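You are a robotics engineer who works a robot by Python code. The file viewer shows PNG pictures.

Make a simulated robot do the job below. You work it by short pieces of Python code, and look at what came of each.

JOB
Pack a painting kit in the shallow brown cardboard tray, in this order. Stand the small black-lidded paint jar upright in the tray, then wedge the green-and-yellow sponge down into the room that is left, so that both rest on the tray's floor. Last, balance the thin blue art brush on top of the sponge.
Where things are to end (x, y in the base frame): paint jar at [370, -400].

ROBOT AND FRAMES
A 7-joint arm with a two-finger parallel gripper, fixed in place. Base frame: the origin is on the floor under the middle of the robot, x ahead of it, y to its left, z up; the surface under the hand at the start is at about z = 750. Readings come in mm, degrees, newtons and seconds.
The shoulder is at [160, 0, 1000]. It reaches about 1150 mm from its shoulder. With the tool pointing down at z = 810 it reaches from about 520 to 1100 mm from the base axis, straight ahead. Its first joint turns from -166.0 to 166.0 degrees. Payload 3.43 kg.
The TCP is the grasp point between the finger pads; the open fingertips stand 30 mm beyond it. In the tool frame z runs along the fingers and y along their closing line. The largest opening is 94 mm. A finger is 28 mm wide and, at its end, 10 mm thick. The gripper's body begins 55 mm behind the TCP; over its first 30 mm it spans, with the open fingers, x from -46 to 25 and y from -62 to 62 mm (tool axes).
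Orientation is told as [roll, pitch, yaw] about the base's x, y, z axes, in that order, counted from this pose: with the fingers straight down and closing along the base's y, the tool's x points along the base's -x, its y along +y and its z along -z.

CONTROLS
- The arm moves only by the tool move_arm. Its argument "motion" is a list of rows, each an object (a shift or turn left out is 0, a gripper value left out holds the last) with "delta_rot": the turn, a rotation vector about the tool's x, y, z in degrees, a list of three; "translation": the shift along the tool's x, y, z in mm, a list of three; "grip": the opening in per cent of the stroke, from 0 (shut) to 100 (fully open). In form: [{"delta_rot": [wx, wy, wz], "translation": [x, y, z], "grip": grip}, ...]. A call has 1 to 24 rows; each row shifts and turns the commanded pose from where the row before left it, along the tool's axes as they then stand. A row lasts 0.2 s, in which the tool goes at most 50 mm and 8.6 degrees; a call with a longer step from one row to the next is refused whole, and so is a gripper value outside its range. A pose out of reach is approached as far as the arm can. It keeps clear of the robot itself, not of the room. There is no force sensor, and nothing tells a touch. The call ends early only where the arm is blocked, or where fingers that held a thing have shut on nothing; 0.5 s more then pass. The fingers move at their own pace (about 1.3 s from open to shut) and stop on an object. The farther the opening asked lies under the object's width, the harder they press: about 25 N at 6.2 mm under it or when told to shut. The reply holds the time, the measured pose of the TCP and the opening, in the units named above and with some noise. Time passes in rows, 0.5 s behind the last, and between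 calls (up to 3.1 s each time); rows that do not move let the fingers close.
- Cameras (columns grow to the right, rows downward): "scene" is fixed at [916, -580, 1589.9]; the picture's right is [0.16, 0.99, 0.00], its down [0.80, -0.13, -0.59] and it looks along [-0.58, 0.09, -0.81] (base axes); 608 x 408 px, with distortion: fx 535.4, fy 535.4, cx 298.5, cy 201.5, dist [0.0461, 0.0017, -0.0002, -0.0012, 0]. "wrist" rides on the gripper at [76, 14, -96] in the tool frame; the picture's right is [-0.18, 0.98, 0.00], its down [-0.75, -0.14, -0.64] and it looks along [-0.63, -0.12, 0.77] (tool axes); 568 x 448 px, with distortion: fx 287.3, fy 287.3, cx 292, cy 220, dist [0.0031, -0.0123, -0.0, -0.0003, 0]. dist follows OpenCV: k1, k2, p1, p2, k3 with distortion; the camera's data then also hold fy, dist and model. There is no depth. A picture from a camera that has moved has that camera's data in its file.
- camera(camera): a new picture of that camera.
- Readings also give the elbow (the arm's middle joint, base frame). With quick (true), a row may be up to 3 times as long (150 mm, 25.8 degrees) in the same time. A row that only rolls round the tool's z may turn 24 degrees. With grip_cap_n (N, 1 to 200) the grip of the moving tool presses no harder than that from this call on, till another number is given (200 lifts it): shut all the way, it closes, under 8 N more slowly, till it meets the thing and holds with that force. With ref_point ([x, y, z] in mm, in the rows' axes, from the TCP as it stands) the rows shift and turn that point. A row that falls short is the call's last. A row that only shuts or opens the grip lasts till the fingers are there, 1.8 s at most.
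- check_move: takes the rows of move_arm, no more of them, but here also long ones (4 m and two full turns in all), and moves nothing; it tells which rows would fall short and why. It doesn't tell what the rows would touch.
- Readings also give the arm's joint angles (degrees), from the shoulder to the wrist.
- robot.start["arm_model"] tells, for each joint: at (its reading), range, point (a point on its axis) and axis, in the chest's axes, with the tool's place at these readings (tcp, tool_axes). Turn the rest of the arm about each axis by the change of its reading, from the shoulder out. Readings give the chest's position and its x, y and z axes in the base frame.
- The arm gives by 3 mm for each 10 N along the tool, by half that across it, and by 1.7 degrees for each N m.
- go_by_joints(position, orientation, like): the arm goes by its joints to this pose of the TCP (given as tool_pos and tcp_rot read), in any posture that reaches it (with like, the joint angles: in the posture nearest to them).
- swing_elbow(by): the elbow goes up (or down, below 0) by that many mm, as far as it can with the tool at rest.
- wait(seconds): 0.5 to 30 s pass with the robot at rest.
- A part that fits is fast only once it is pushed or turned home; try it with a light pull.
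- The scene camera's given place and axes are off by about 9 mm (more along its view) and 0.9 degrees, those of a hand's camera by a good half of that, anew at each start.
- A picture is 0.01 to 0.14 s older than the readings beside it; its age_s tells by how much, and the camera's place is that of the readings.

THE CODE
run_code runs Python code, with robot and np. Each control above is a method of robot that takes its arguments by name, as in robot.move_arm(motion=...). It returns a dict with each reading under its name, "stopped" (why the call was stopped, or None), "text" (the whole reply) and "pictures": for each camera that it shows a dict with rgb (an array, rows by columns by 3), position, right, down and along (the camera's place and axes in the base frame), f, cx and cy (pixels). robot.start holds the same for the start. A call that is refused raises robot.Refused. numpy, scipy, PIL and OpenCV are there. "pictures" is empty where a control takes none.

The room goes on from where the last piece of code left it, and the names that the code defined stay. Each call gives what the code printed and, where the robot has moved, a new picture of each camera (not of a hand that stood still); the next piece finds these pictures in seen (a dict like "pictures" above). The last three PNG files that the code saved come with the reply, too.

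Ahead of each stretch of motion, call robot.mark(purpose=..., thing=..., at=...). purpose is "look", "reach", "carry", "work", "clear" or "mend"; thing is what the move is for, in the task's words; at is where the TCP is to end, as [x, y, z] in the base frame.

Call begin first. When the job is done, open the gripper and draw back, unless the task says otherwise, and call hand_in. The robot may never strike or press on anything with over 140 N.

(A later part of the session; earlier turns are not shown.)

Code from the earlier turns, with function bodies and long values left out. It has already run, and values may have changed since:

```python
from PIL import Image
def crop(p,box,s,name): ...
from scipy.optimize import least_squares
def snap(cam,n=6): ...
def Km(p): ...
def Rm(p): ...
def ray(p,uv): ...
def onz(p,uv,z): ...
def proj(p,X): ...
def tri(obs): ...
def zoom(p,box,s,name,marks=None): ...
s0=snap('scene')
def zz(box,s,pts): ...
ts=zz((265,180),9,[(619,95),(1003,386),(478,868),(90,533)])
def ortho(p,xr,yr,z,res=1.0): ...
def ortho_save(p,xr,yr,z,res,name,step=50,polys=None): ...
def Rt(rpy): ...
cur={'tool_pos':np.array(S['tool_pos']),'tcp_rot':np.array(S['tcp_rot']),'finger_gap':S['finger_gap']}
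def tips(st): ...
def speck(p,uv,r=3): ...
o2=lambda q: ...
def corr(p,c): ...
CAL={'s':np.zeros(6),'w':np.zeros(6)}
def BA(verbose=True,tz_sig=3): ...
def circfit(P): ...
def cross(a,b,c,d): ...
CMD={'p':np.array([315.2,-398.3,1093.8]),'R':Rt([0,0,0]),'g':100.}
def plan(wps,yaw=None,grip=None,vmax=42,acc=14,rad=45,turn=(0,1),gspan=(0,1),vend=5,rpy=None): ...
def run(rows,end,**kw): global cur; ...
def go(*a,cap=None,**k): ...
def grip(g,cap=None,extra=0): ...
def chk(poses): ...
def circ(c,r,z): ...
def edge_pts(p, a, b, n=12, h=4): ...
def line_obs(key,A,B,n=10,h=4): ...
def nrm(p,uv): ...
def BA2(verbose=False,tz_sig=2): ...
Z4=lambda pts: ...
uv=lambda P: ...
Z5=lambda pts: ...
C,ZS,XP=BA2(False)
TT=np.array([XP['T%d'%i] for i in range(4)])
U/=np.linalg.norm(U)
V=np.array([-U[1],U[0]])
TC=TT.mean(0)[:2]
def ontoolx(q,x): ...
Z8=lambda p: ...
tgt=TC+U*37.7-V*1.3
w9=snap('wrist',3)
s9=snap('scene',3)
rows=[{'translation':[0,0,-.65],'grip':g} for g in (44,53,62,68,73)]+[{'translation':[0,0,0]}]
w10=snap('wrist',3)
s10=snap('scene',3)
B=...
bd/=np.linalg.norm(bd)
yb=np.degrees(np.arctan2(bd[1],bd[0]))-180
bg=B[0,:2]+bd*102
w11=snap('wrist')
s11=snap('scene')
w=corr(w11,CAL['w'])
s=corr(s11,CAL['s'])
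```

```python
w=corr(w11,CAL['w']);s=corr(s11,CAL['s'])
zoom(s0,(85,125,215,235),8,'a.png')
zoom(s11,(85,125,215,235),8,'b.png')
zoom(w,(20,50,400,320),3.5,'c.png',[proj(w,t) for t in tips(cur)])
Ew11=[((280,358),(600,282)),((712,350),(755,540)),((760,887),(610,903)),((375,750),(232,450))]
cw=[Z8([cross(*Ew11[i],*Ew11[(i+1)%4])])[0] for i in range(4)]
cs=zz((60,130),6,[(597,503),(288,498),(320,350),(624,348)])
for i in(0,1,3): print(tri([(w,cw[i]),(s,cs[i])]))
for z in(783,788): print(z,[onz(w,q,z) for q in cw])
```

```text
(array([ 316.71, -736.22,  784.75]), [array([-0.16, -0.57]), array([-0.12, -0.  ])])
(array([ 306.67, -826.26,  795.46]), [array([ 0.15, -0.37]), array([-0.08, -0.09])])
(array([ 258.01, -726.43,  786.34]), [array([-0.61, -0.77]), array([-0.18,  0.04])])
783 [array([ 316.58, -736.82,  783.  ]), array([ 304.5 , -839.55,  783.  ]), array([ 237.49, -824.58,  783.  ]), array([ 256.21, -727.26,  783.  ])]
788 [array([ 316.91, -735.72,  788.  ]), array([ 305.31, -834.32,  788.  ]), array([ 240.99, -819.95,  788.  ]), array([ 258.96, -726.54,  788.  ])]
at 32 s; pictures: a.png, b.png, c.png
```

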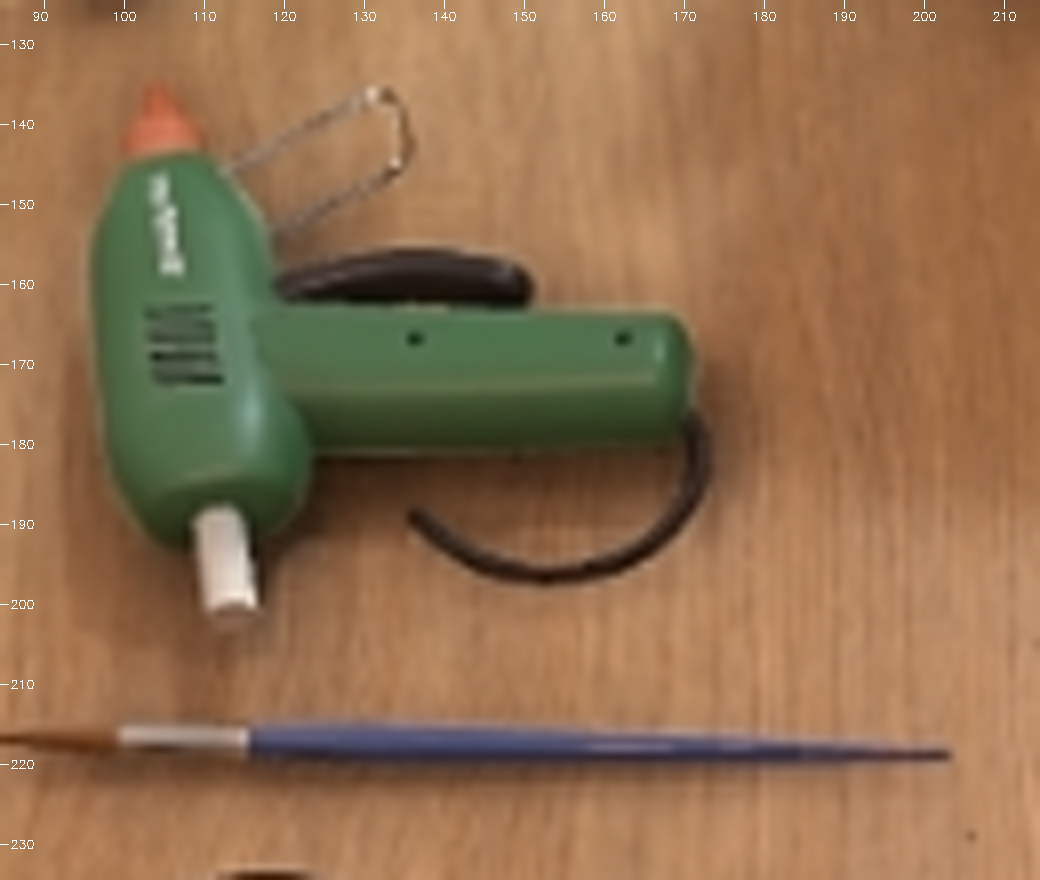

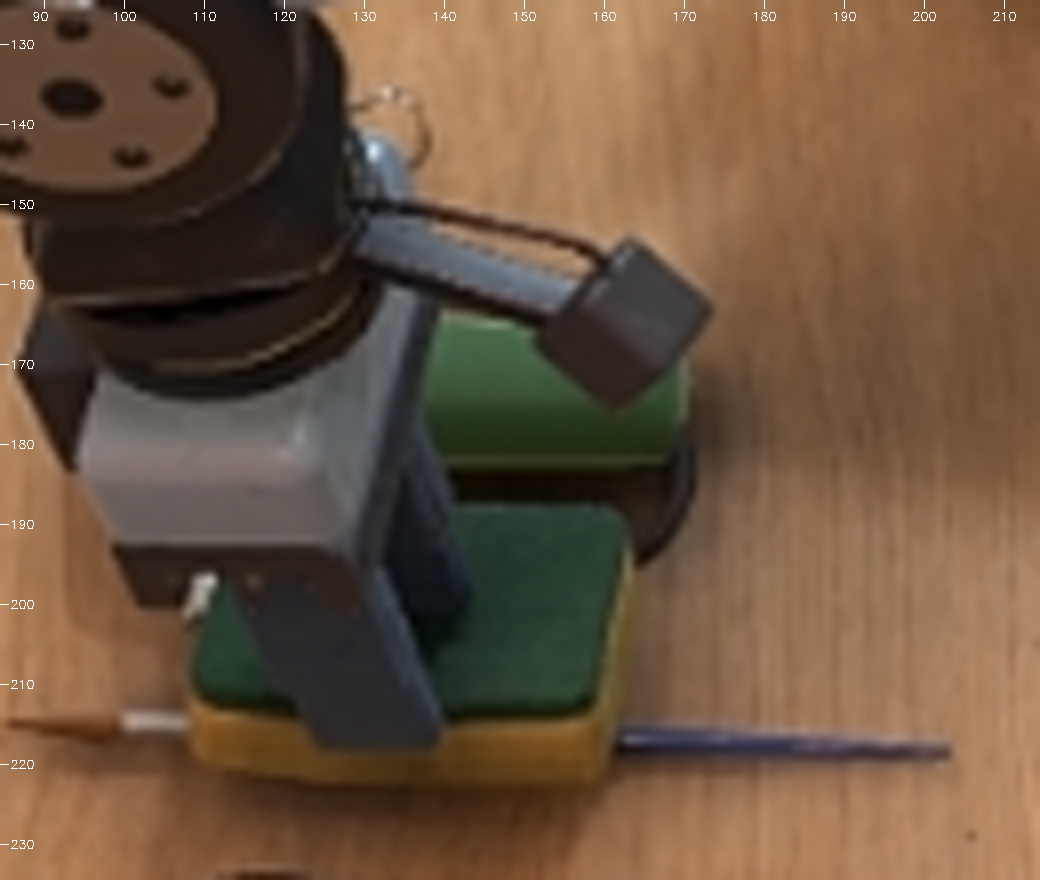

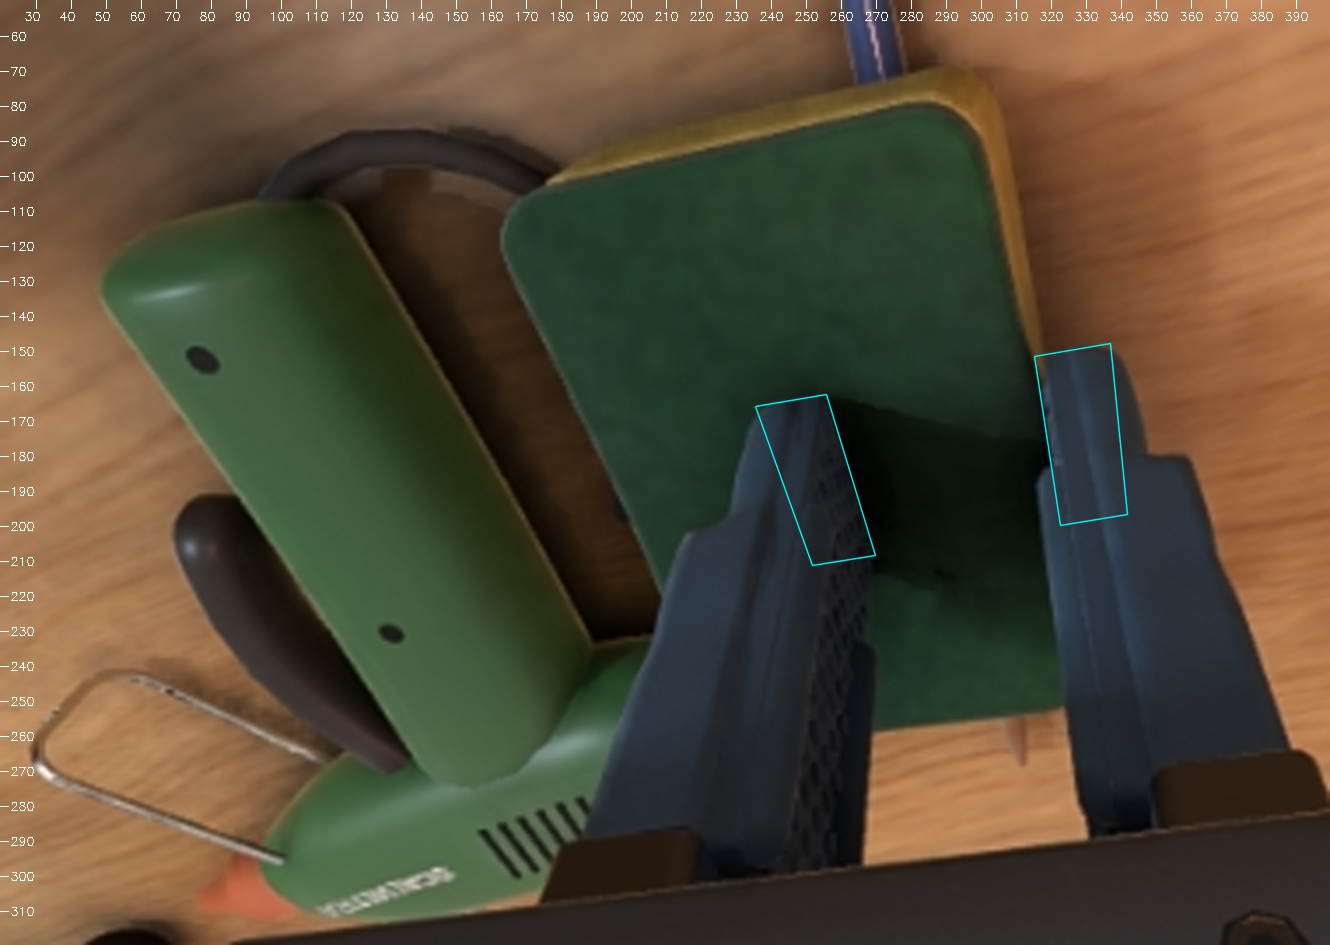

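```python
robot.mark(purpose='mend',thing='sponge',at=[281,-778,806])
rows=[{'translation':[0,1,-7],'grip':36},{'translation':[0,0,-9],'grip':42},{'translation':[0,-3,-3],'grip':56},{'translation':[0,-5,0],'grip':70},{'translation':[0,-5,0],'grip':84},{'translation':[0,-4,0],'grip':92}]
run(rows,{'p':CMD['p']+CMD['R']@np.sum([r['translation'] for r in rows],0),'g':92.})
w12=snap('wrist',4);s12=snap('scene',4);st12=cur
w=corr(w12,CAL['w']);s=corr(s12,CAL['s'])
zoom(w,(100,0,470,330),3.5,'a.png')
zoom(s12,(85,125,215,235),8,'b.png')
```

```text
time: 33.9
tool_pos: [280.6, -778.0, 831.0]
tcp_rot: [-0.2, 0.0, -100.3]
finger_gap: 86.3
joint angles: [71.2, 52.4, -17.1, 77.3, 17.0, 52.9, 8.2]
elbow: [284.4, -400.2, 1273.1]
joints allow a turn about the tool's z of: [190.0, -220.0]
chest position: [161.0, -0.0, 998.4]
chest axes: [[1.0, 0.0, -0.0004], [0.0, 1.0, 0.0001], [0.0004, -0.0001, 1.0]]
cmd [ 281.7  -778.02  831.  ] err [-1.1   0.02  0.  ]
at 34 s; pictures: scene, wrist, a.png, b.png
```

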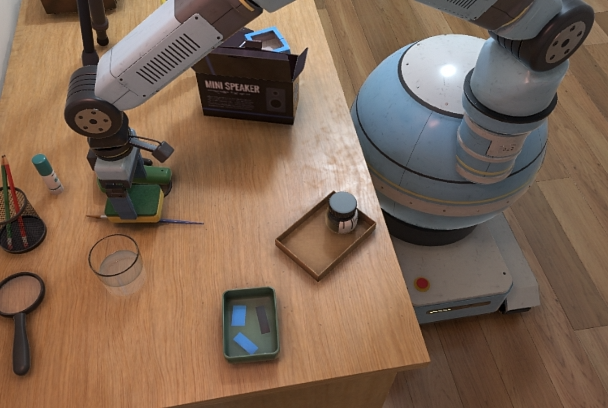

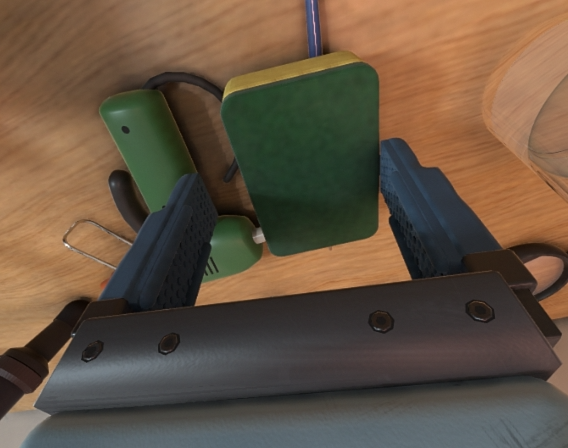

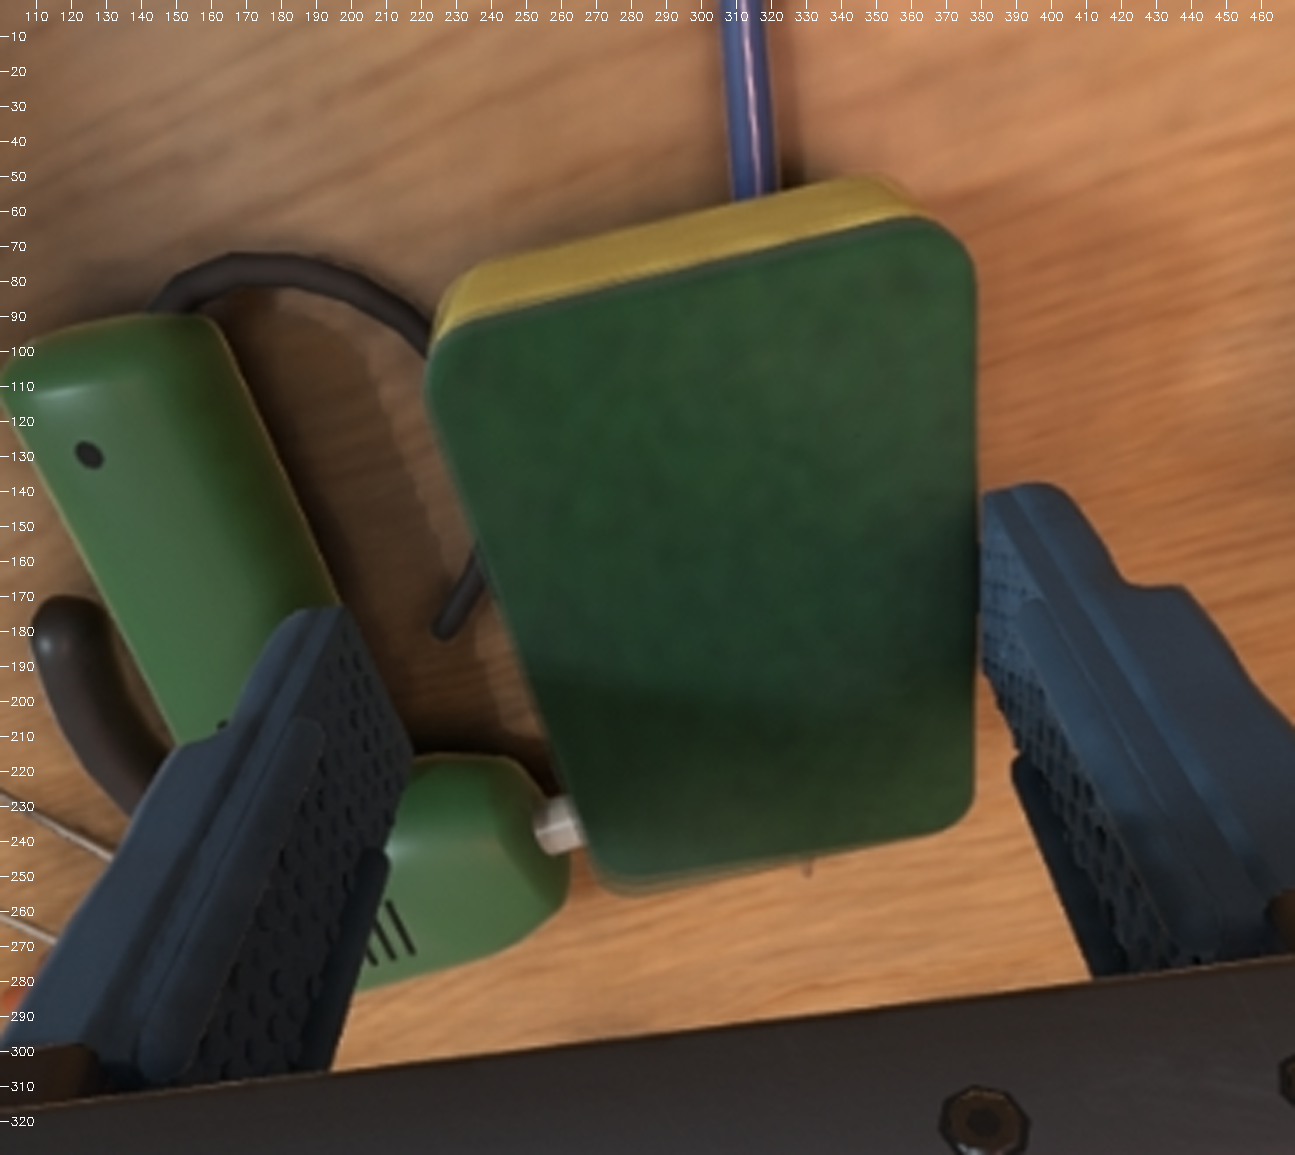

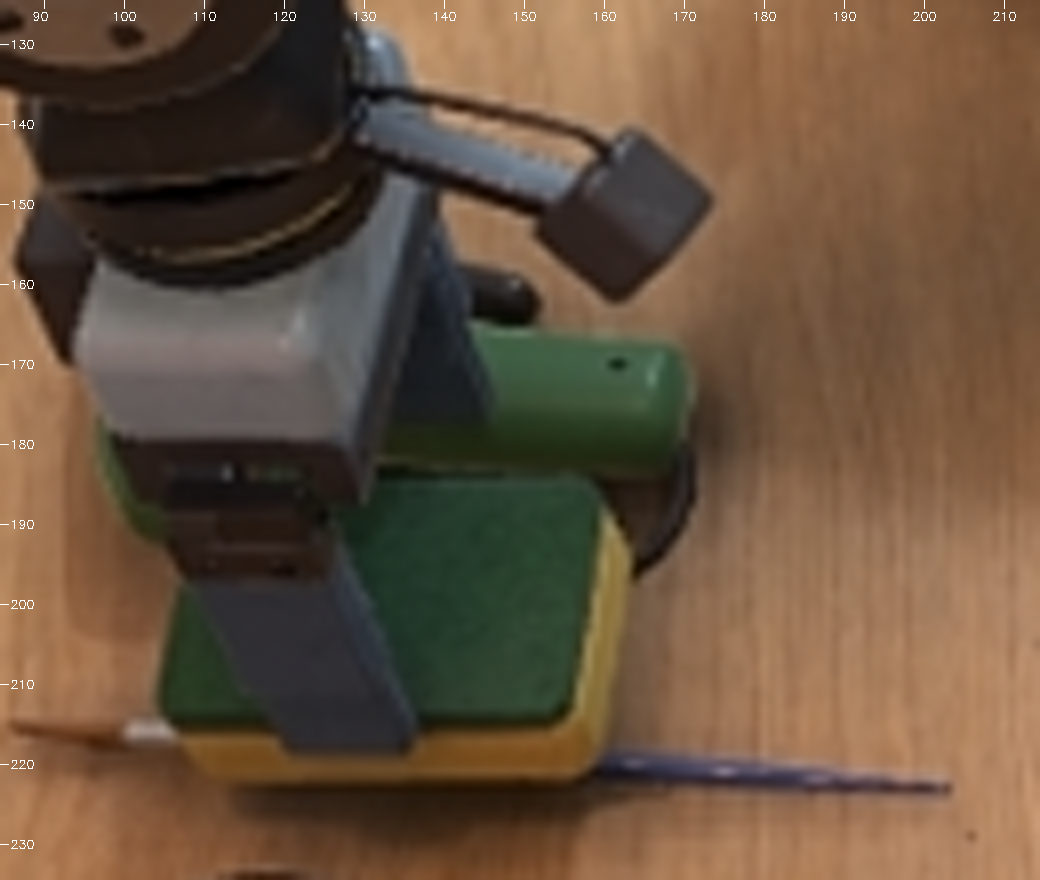

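```python
w13=snap('wrist',3);s13=snap('scene',3)
w=corr(w13,CAL['w']);s=corr(s13,CAL['s'])
zoom(w,(200,30,450,290),4.5,'a.png',[proj(w,t) for t in tips(cur)])
zoom(s,(95,170,180,235),13,'b.png',[proj(s,t) for t in tips(cur)])
Image.fromarray(np.clip(np.abs(w13['rgb'].astype(int)-w12['rgb'])*4,0,255).astype(np.uint8)).save('c.png')
```

```text
at 34 s; pictures: a.png, b.png, c.png
```

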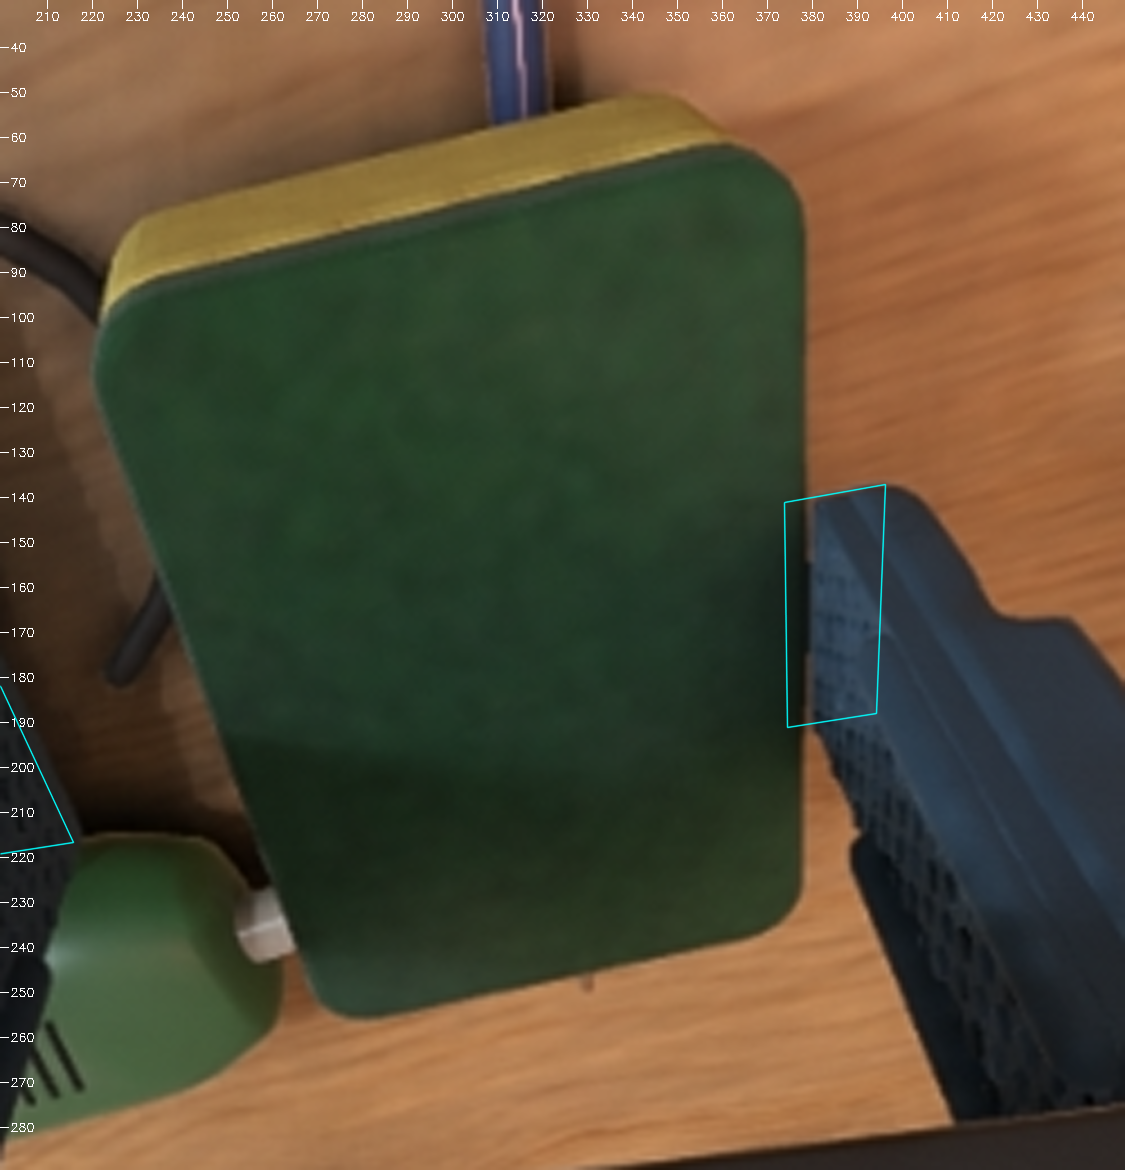

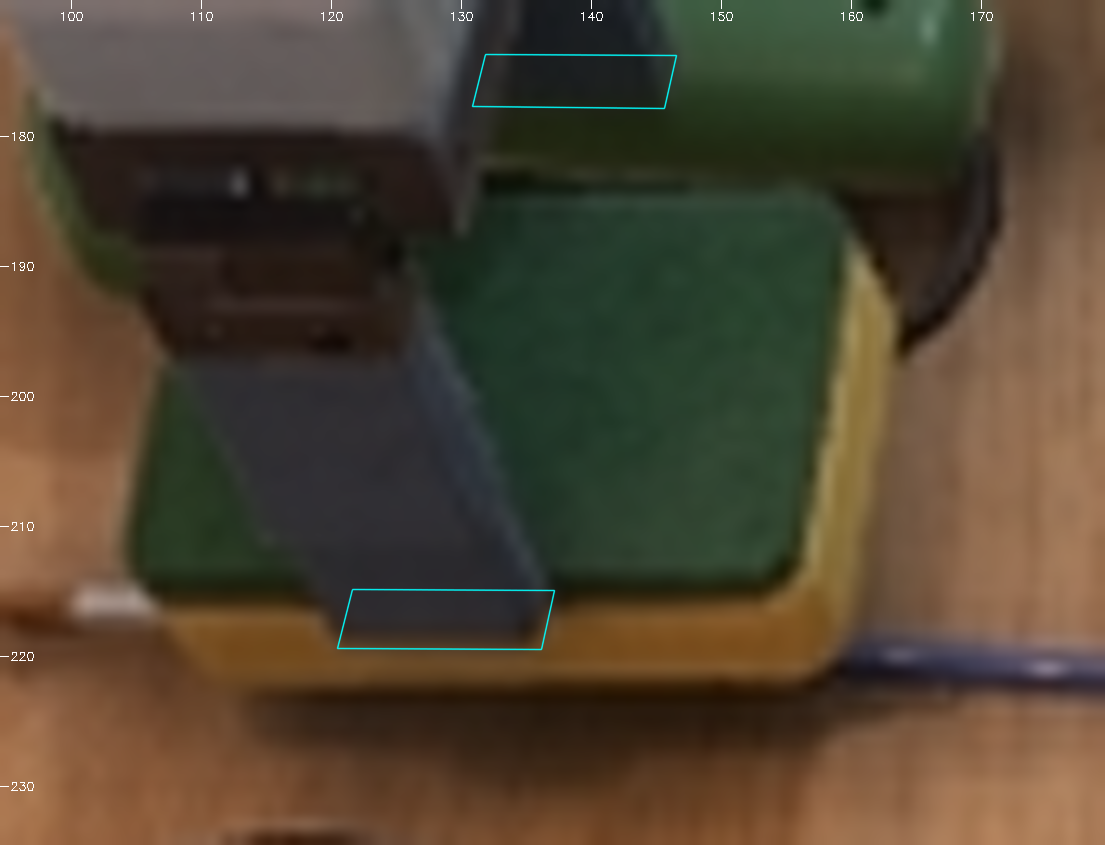

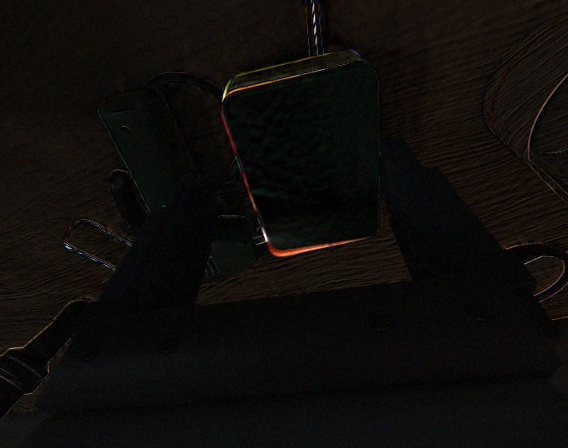

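```python
Ew13=[((170,285),(680,153)),((804,240),(803,860)),((730,940),(400,1013)),((305,960),(108,430))]
cw=[zz((200,30),4.5,[cross(*Ew13[i],*Ew13[(i+1)%4])])[0] for i in range(4)]
cs=zz((95,170),13,[(792,582),(118,577),(320,350),(853,192)])
for i in(0,1,3): print(tri([(w,cw[i]),(s,cs[i])]))
def rectfit(w,cw,x0):
    L=np.array([[47.7,32,0],[-47.7,32,0],[-47.7,-32,0],[47.7,-32,0]])
    f=lambda x:(proj(w,x[:3]+L@Rt(x[3:]).T)-np.array(cw)).ravel()
    r=least_squares(f,x0);print('rect',r.x,np.abs(r.fun).max());P=r.x[:3]+L@Rt(r.x[3:]).T;return P
P=rectfit(w,cw,[290,-780,800,0,0,-100]);print(P);print('tool',(P-cur['tool_pos'])@Rt(cur['tcp_rot']))
print(tips(cur))
# same for the release in the tray
E10=[((470,296),(820,220)),((907,300),(917,710)),((860,760),(640,792)),((570,755),(425,400))]
c10=[zz((60,0),3,[cross(*E10[i],*E10[(i+1)%4])])[0] for i in range(4)]
P=rectfit(corr(w10,CAL['w']),c10,[419,-467,782,0,0,-144]);print('tool',(P-[418.1,-467,804])@Rt([0,.1,-144.4]))
zoom(w13,(350,125,420,205),12,'a.png');zoom(w10,(335,125,405,205),12,'b.png');zoom(w11,(290,130,360,210),12,'c.png')
```

```text
(array([ 332.86, -737.96,  804.96]), [array([0.28, 1.84]), array([0.35, 0.02])])
(array([ 315.87, -829.73,  803.48]), [array([-0.48,  1.67]), array([0.43, 0.38])])
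(array([ 272.03, -726.89,  814.31]), [array([0.29, 0.63]), array([0.13, 0.  ])])
rect [ 293.63 -779.64  804.89   -6.3     1.89  -99.95] 0.590047995206028
[[ 333.21 -738.06  802.95]
 [ 316.74 -831.97  799.8 ]
 [ 254.05 -821.21  806.82]
 [ 270.52 -727.3   809.97]]
tool [[ 48.7   44.72  27.9 ]
 [-46.64  45.32  31.04]
 [-47.27 -18.31  24.24]
 [ 48.08 -18.91  21.1 ]]
[array([[ 235.54, -784.04,  801.15],
       [ 240.55, -756.49,  801.15],
       [ 230.71, -754.7 ,  801.19],
       [ 225.7 , -782.25,  801.19]]), array([[ 320.45, -799.47,  800.85],
       [ 325.45, -771.92,  800.85],
       [ 335.29, -773.71,  800.81],
       [ 330.29, -801.26,  800.81]])]
rect [ 421.47 -468.81  785.24   -1.74    0.85 -144.61] 0.6593477812167379
tool [[ 49.24  35.6   19.11]
 [-46.15  35.24  20.36]
 [-45.94 -28.73  18.42]
 [ 49.45 -28.37  17.16]]
at 34 s; pictures: a.png, b.png, c.png
```

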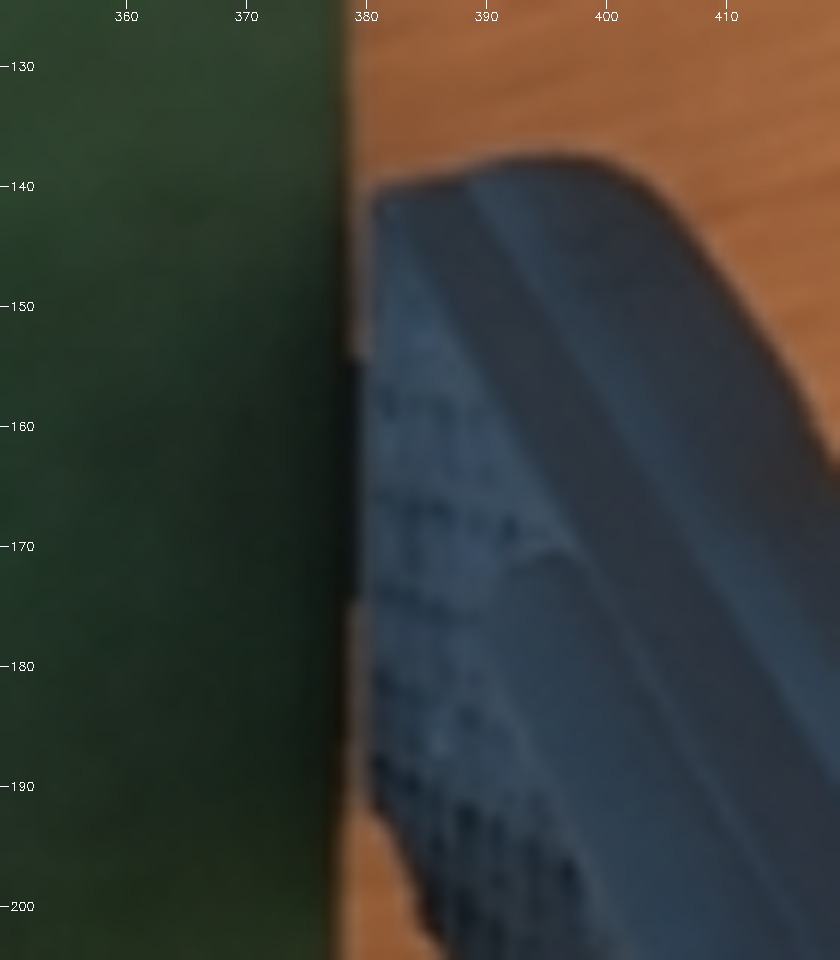

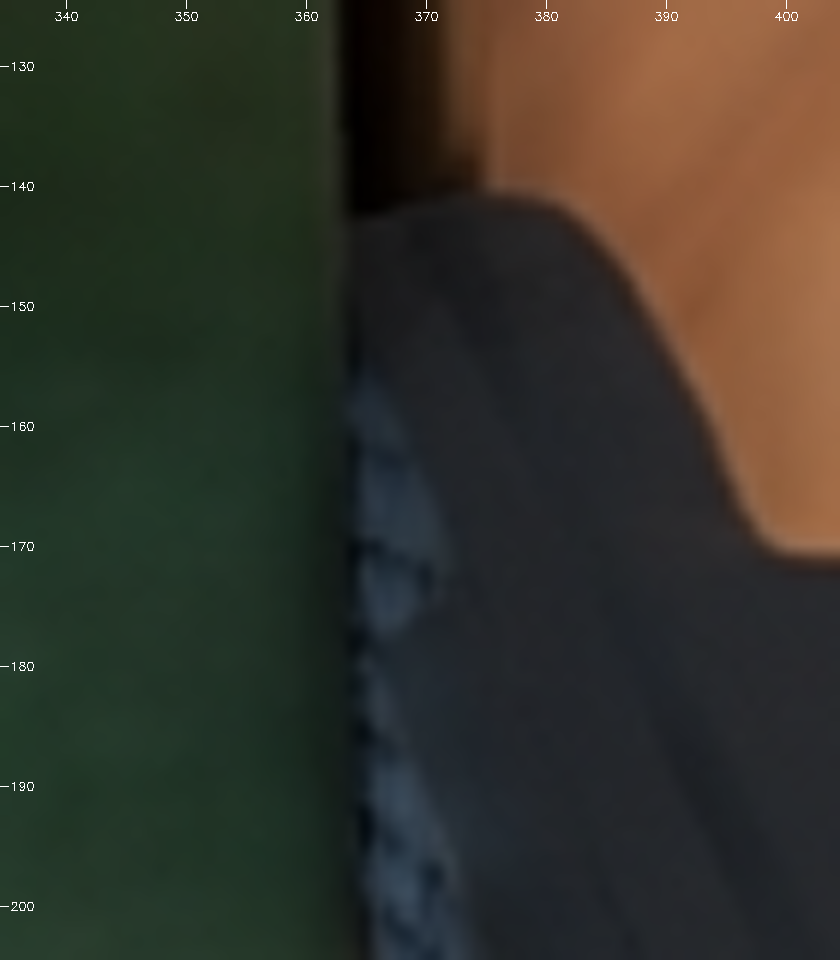

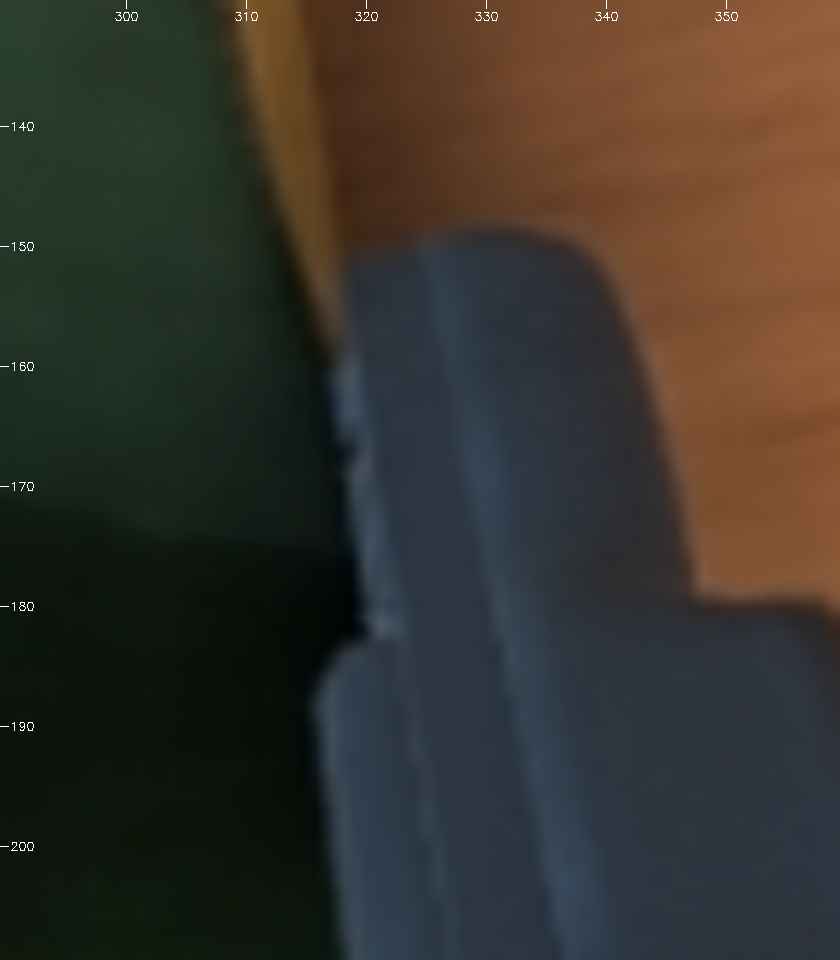

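```python
tgt=TC+U*36
robot.mark(purpose='mend',thing='sponge',at=[float(tgt[0]),float(tgt[1]),811])
rows=[{'translation':[0,3.5,0],'grip':84},{'translation':[0,4,0],'grip':76},{'translation':[0,3.5,0],'grip':68},{'translation':[0,2.6,0],'grip':61},{'translation':[0,0,0]}]
CMD.update({'p':CMD['p']+CMD['R']@np.sum([r['translation'] for r in rows],0),'g':61.})
p=CMD['p']
r2,end=plan([p+[0,0,14],p+[18,50,14]],vmax=20,rad=12)
run(rows+r2,end)
w14=snap('wrist',3);s14=snap('scene',3)
zoom(w14,(100,0,470,330),3.5,'a.png')
zoom(s14,(100,130,240,250),8,'b.png')
```

```text
time: 36.8
tool_pos: [313.7, -730.0, 846.1]
tcp_rot: [-0.1, -0.1, -100.5]
finger_gap: 56.6
joint angles: [67.0, 47.3, -17.5, 85.9, 16.9, 49.4, 10.3]
elbow: [302.3, -367.5, 1305.9]
joints allow a turn about the tool's z of: [190.0, -230.0]
chest position: [161.0, 0.1, 998.4]
chest axes: [[1.0, 0.0, -0.0004], [0.0, 1.0, 0.0], [0.0004, 0.0, 1.0]]
cmd [ 313.07 -730.49  845.  ] err [0.63 0.49 1.1 ]
at 37 s; pictures: scene, wrist, a.png, b.png
```

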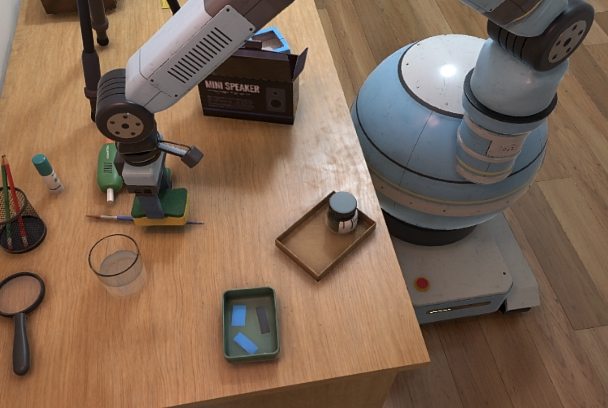

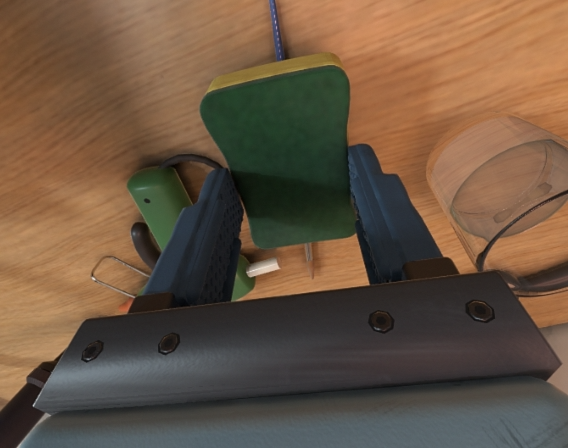

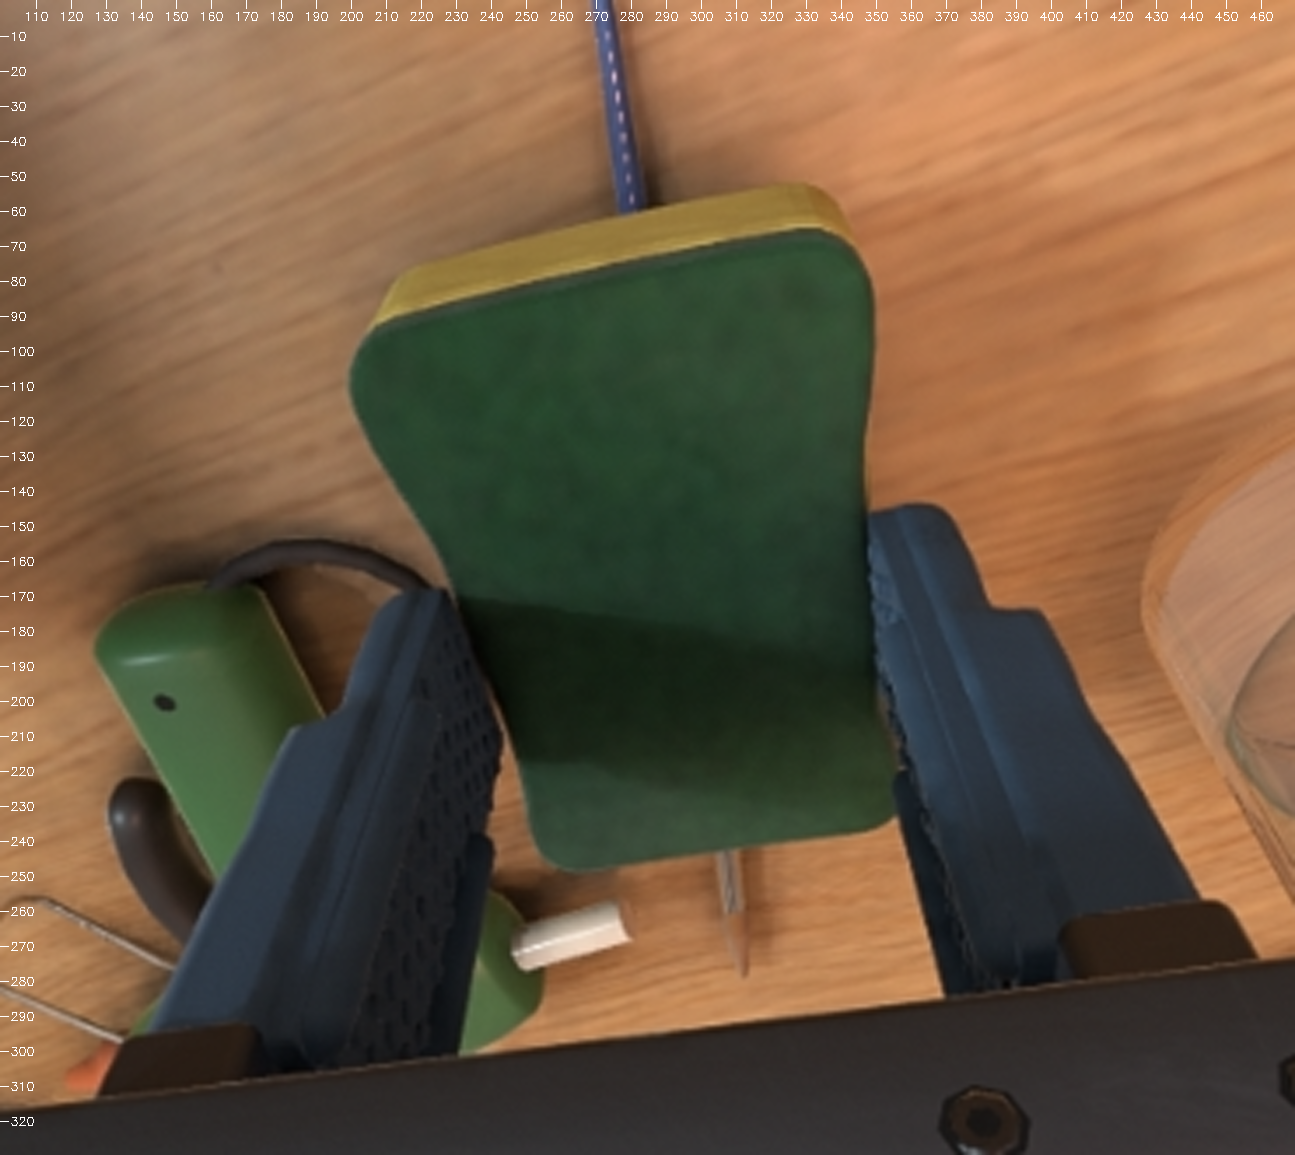

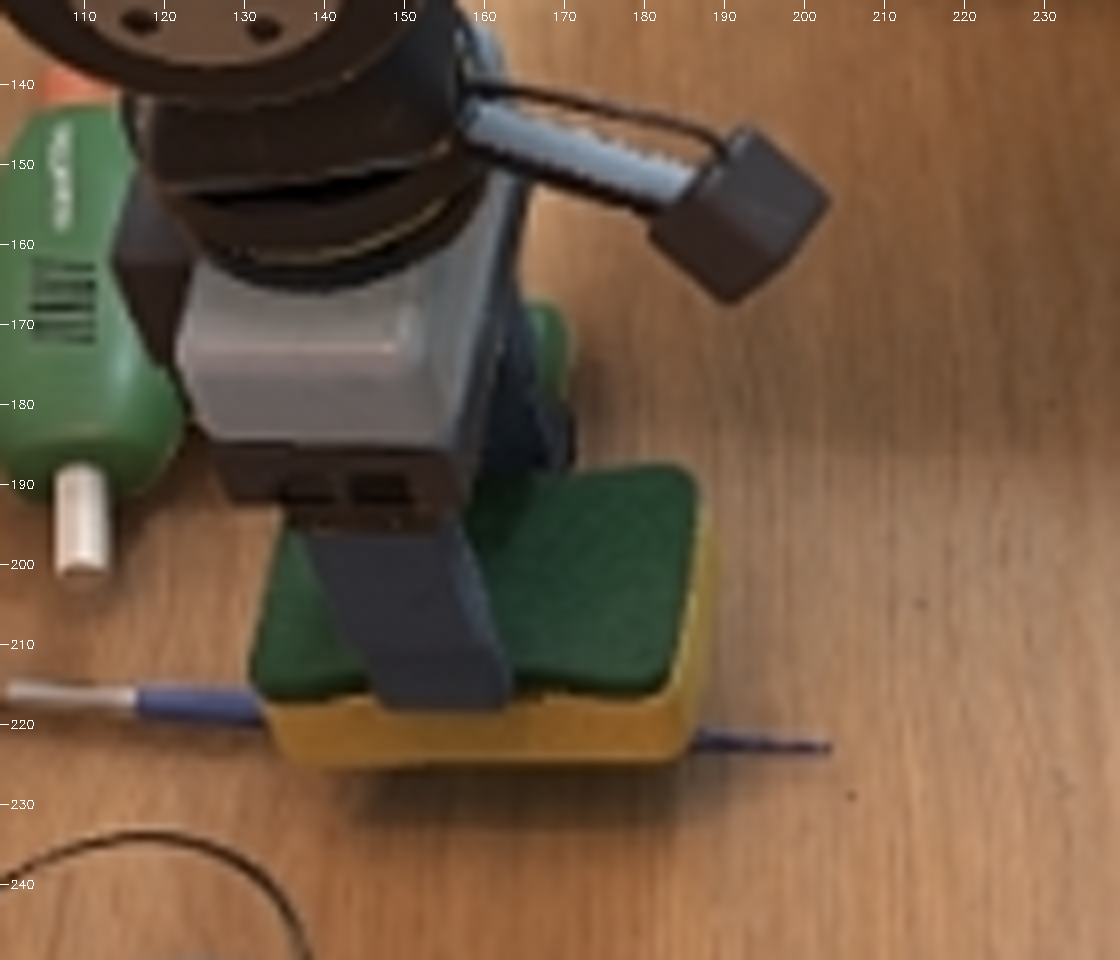

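```python
tgt=TC+U*36-V*1.0
go([(tgt[0],tgt[1],857),(tgt[0],tgt[1],840)],yaw=-144.3,turn=(0.05,.8),vmax=30,acc=8,rad=20)
w15=snap('wrist',3);s15=snap('scene',3)
w=corr(w15,CAL['w']);s=corr(s15,CAL['s'])
zoom(w,(100,0,470,330),3.5,'a.png',[proj(w,TT)])
zoom(s,(260,170,390,290),8,'b.png',[ts])
```

```text
14 rows
time: 39.9
tool_pos: [418.9, -465.4, 840.1]
tcp_rot: [0.1, -0.2, -144.4]
finger_gap: 56.6
joint angles: [37.5, 32.5, -28.7, 121.9, 28.7, 32.1, 57.2]
elbow: [385.9, -198.3, 1399.4]
joints allow a turn about the tool's z of: [150.0, -310.0]
chest position: [161.1, 0.1, 998.3]
chest axes: [[1.0, 0.0, -0.0005], [0.0, 1.0, 0.0], [0.0005, 0.0, 1.0]]
cmd [ 418.1  -465.01  840.  ] err [ 0.8  -0.39  0.1 ]
at 40 s; pictures: scene, wrist, a.png, b.png
```

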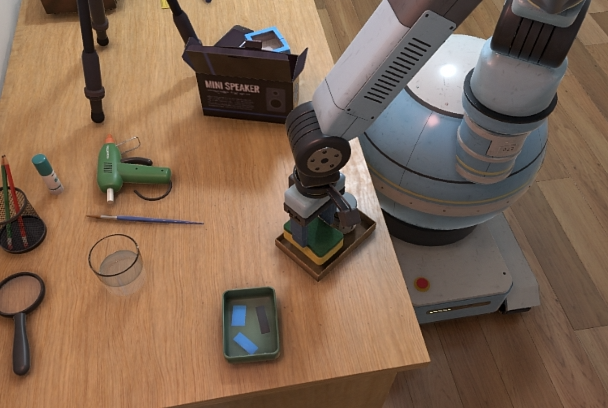

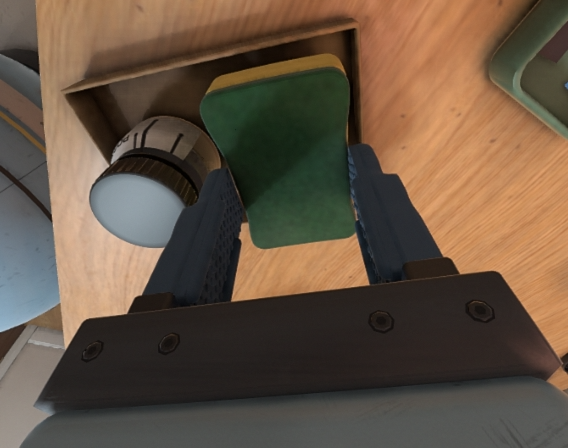

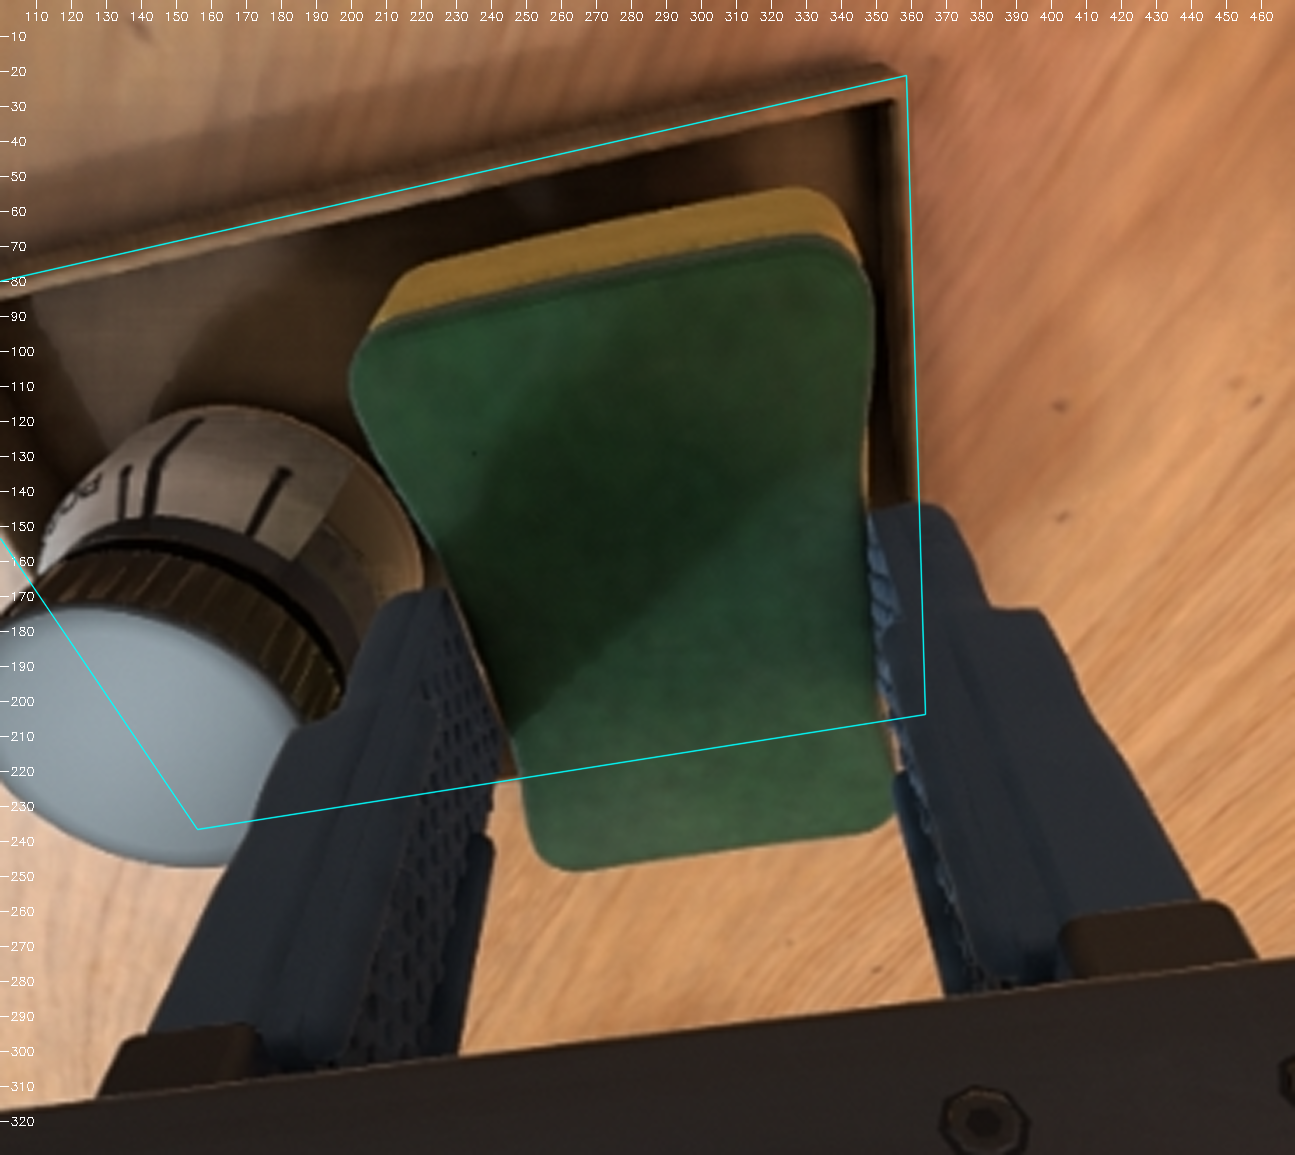

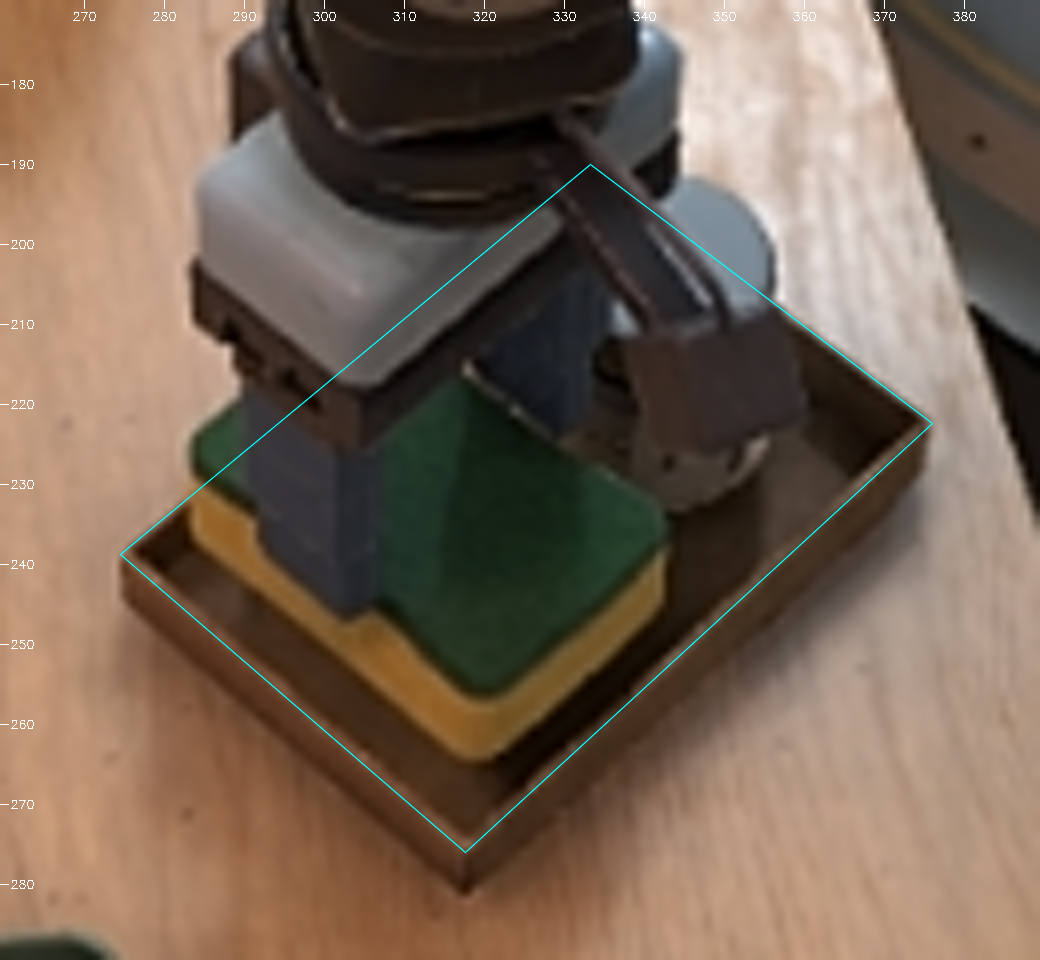

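```python
for z in(808,811,814):
    print(z,[uv(onz(w,q,z)) for q in Z8([(420,316),(780,244),(600,870),(840,835),(350,385),(874,310),(525,820)])],[uv(onz(s,q,z)) for q in zz((260,170),8,[(530,668),(650,560),(215,420)])])
print('rim inner',[uv(onz(w,q,771.2)) for q in Z8([(896,100),(500,187),(200,254)])])
print('bottom',[uv(onz(w,q,781)) for q in Z8([(440,258),(770,188)])])
```

```text
808 [array([16.12, 45.91]), array([58.55, 45.42]), array([ 14.9, -48.3]), array([ 57.3 , -48.12]), array([ 4.94, 39.95]), array([68.51, 36.32]), array([  5.34, -34.09])] [array([53.26, 46.84]), array([14.69, 46.94]), array([ 55.5 , -47.28])]
811 [array([16.96, 46.6 ]), array([58.37, 46.13]), array([ 15.77, -45.34]), array([ 57.15, -45.17]), array([ 6.05, 40.79]), array([68.09, 37.24]), array([  6.43, -31.47])] [array([54.67, 47.97]), array([16.24, 48.07]), array([ 56.9 , -45.79])]
814 [array([17.8, 47.3]), array([58.19, 46.84]), array([ 16.64, -42.38]), array([ 57.  , -42.21]), array([ 7.16, 41.63]), array([67.67, 38.17]), array([  7.53, -28.86])] [array([56.07, 49.09]), array([17.79, 49.19]), array([ 58.29, -44.31])]
rim inner [array([78.33, 51.35]), array([22.88, 51.6 ]), array([-22.73,  51.81])]
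bottom [array([13.91, 46.32]), array([59.7 , 46.04])]
at 40 s; pictures: none, as the robot has not moved
```

```python
robot.mark(purpose='mend',thing='sponge',at=[float(tgt[0]),float(tgt[1]),812])
go([(tgt[0],tgt[1],812)],vmax=10,vend=3,acc=4)
w16=snap('wrist',2)
rows=[{'translation':[0,y,0],'grip':g} for y,g in ((0,66),(0,72),(2,77),(2,81),(1.5,85))]+[{'translation':[0,0,0]}]
run(rows,{'p':CMD['p']+CMD['R']@np.sum([r['translation'] for r in rows],0),'g':85.})
w17=snap('wrist',3);s17=snap('scene',3)
zoom(w16,(100,0,470,330),3,'c.png')
zoom(w17,(100,0,470,330),3.5,'a.png')
zoom(s17,(260,170,390,290),8,'b.png',[ts])
```

```text
5 rows
time: 41.1
tool_pos: [417.3, -465.2, 813.0]
tcp_rot: [0.1, -0.2, -144.4]
finger_gap: 56.6
joint angles: [39.4, 34.9, -26.3, 122.2, 31.1, 29.3, 55.2]
elbow: [393.0, -214.3, 1388.4]
joints allow a turn about the tool's z of: [150.0, -310.0]
chest position: [161.1, 0.1, 998.4]
chest axes: [[1.0, 0.0, -0.0005], [0.0, 1.0, 0.0], [0.0005, 0.0, 1.0]]
cmd [ 418.1  -465.01  812.  ] err [-0.8  -0.19  1.  ]
time: 43.1
tool_pos: [421.5, -468.8, 811.9]
tcp_rot: [-0.1, -0.1, -144.4]
finger_gap: 80.0
joint angles: [40.3, 35.2, -25.3, 121.2, 29.3, 29.7, 56.9]
elbow: [389.6, -221.4, 1388.2]
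joints allow a turn about the tool's z of: [150.0, -310.0]
chest position: [161.1, -0.0, 998.3]
chest axes: [[1.0, 0.0, -0.0005], [0.0, 1.0, 0.0001], [0.0005, -0.0001, 1.0]]
cmd [ 421.31 -469.48  812.  ] err [ 0.19  0.68 -0.1 ]
at 43 s; pictures: scene, wrist, c.png, a.png, b.png
```

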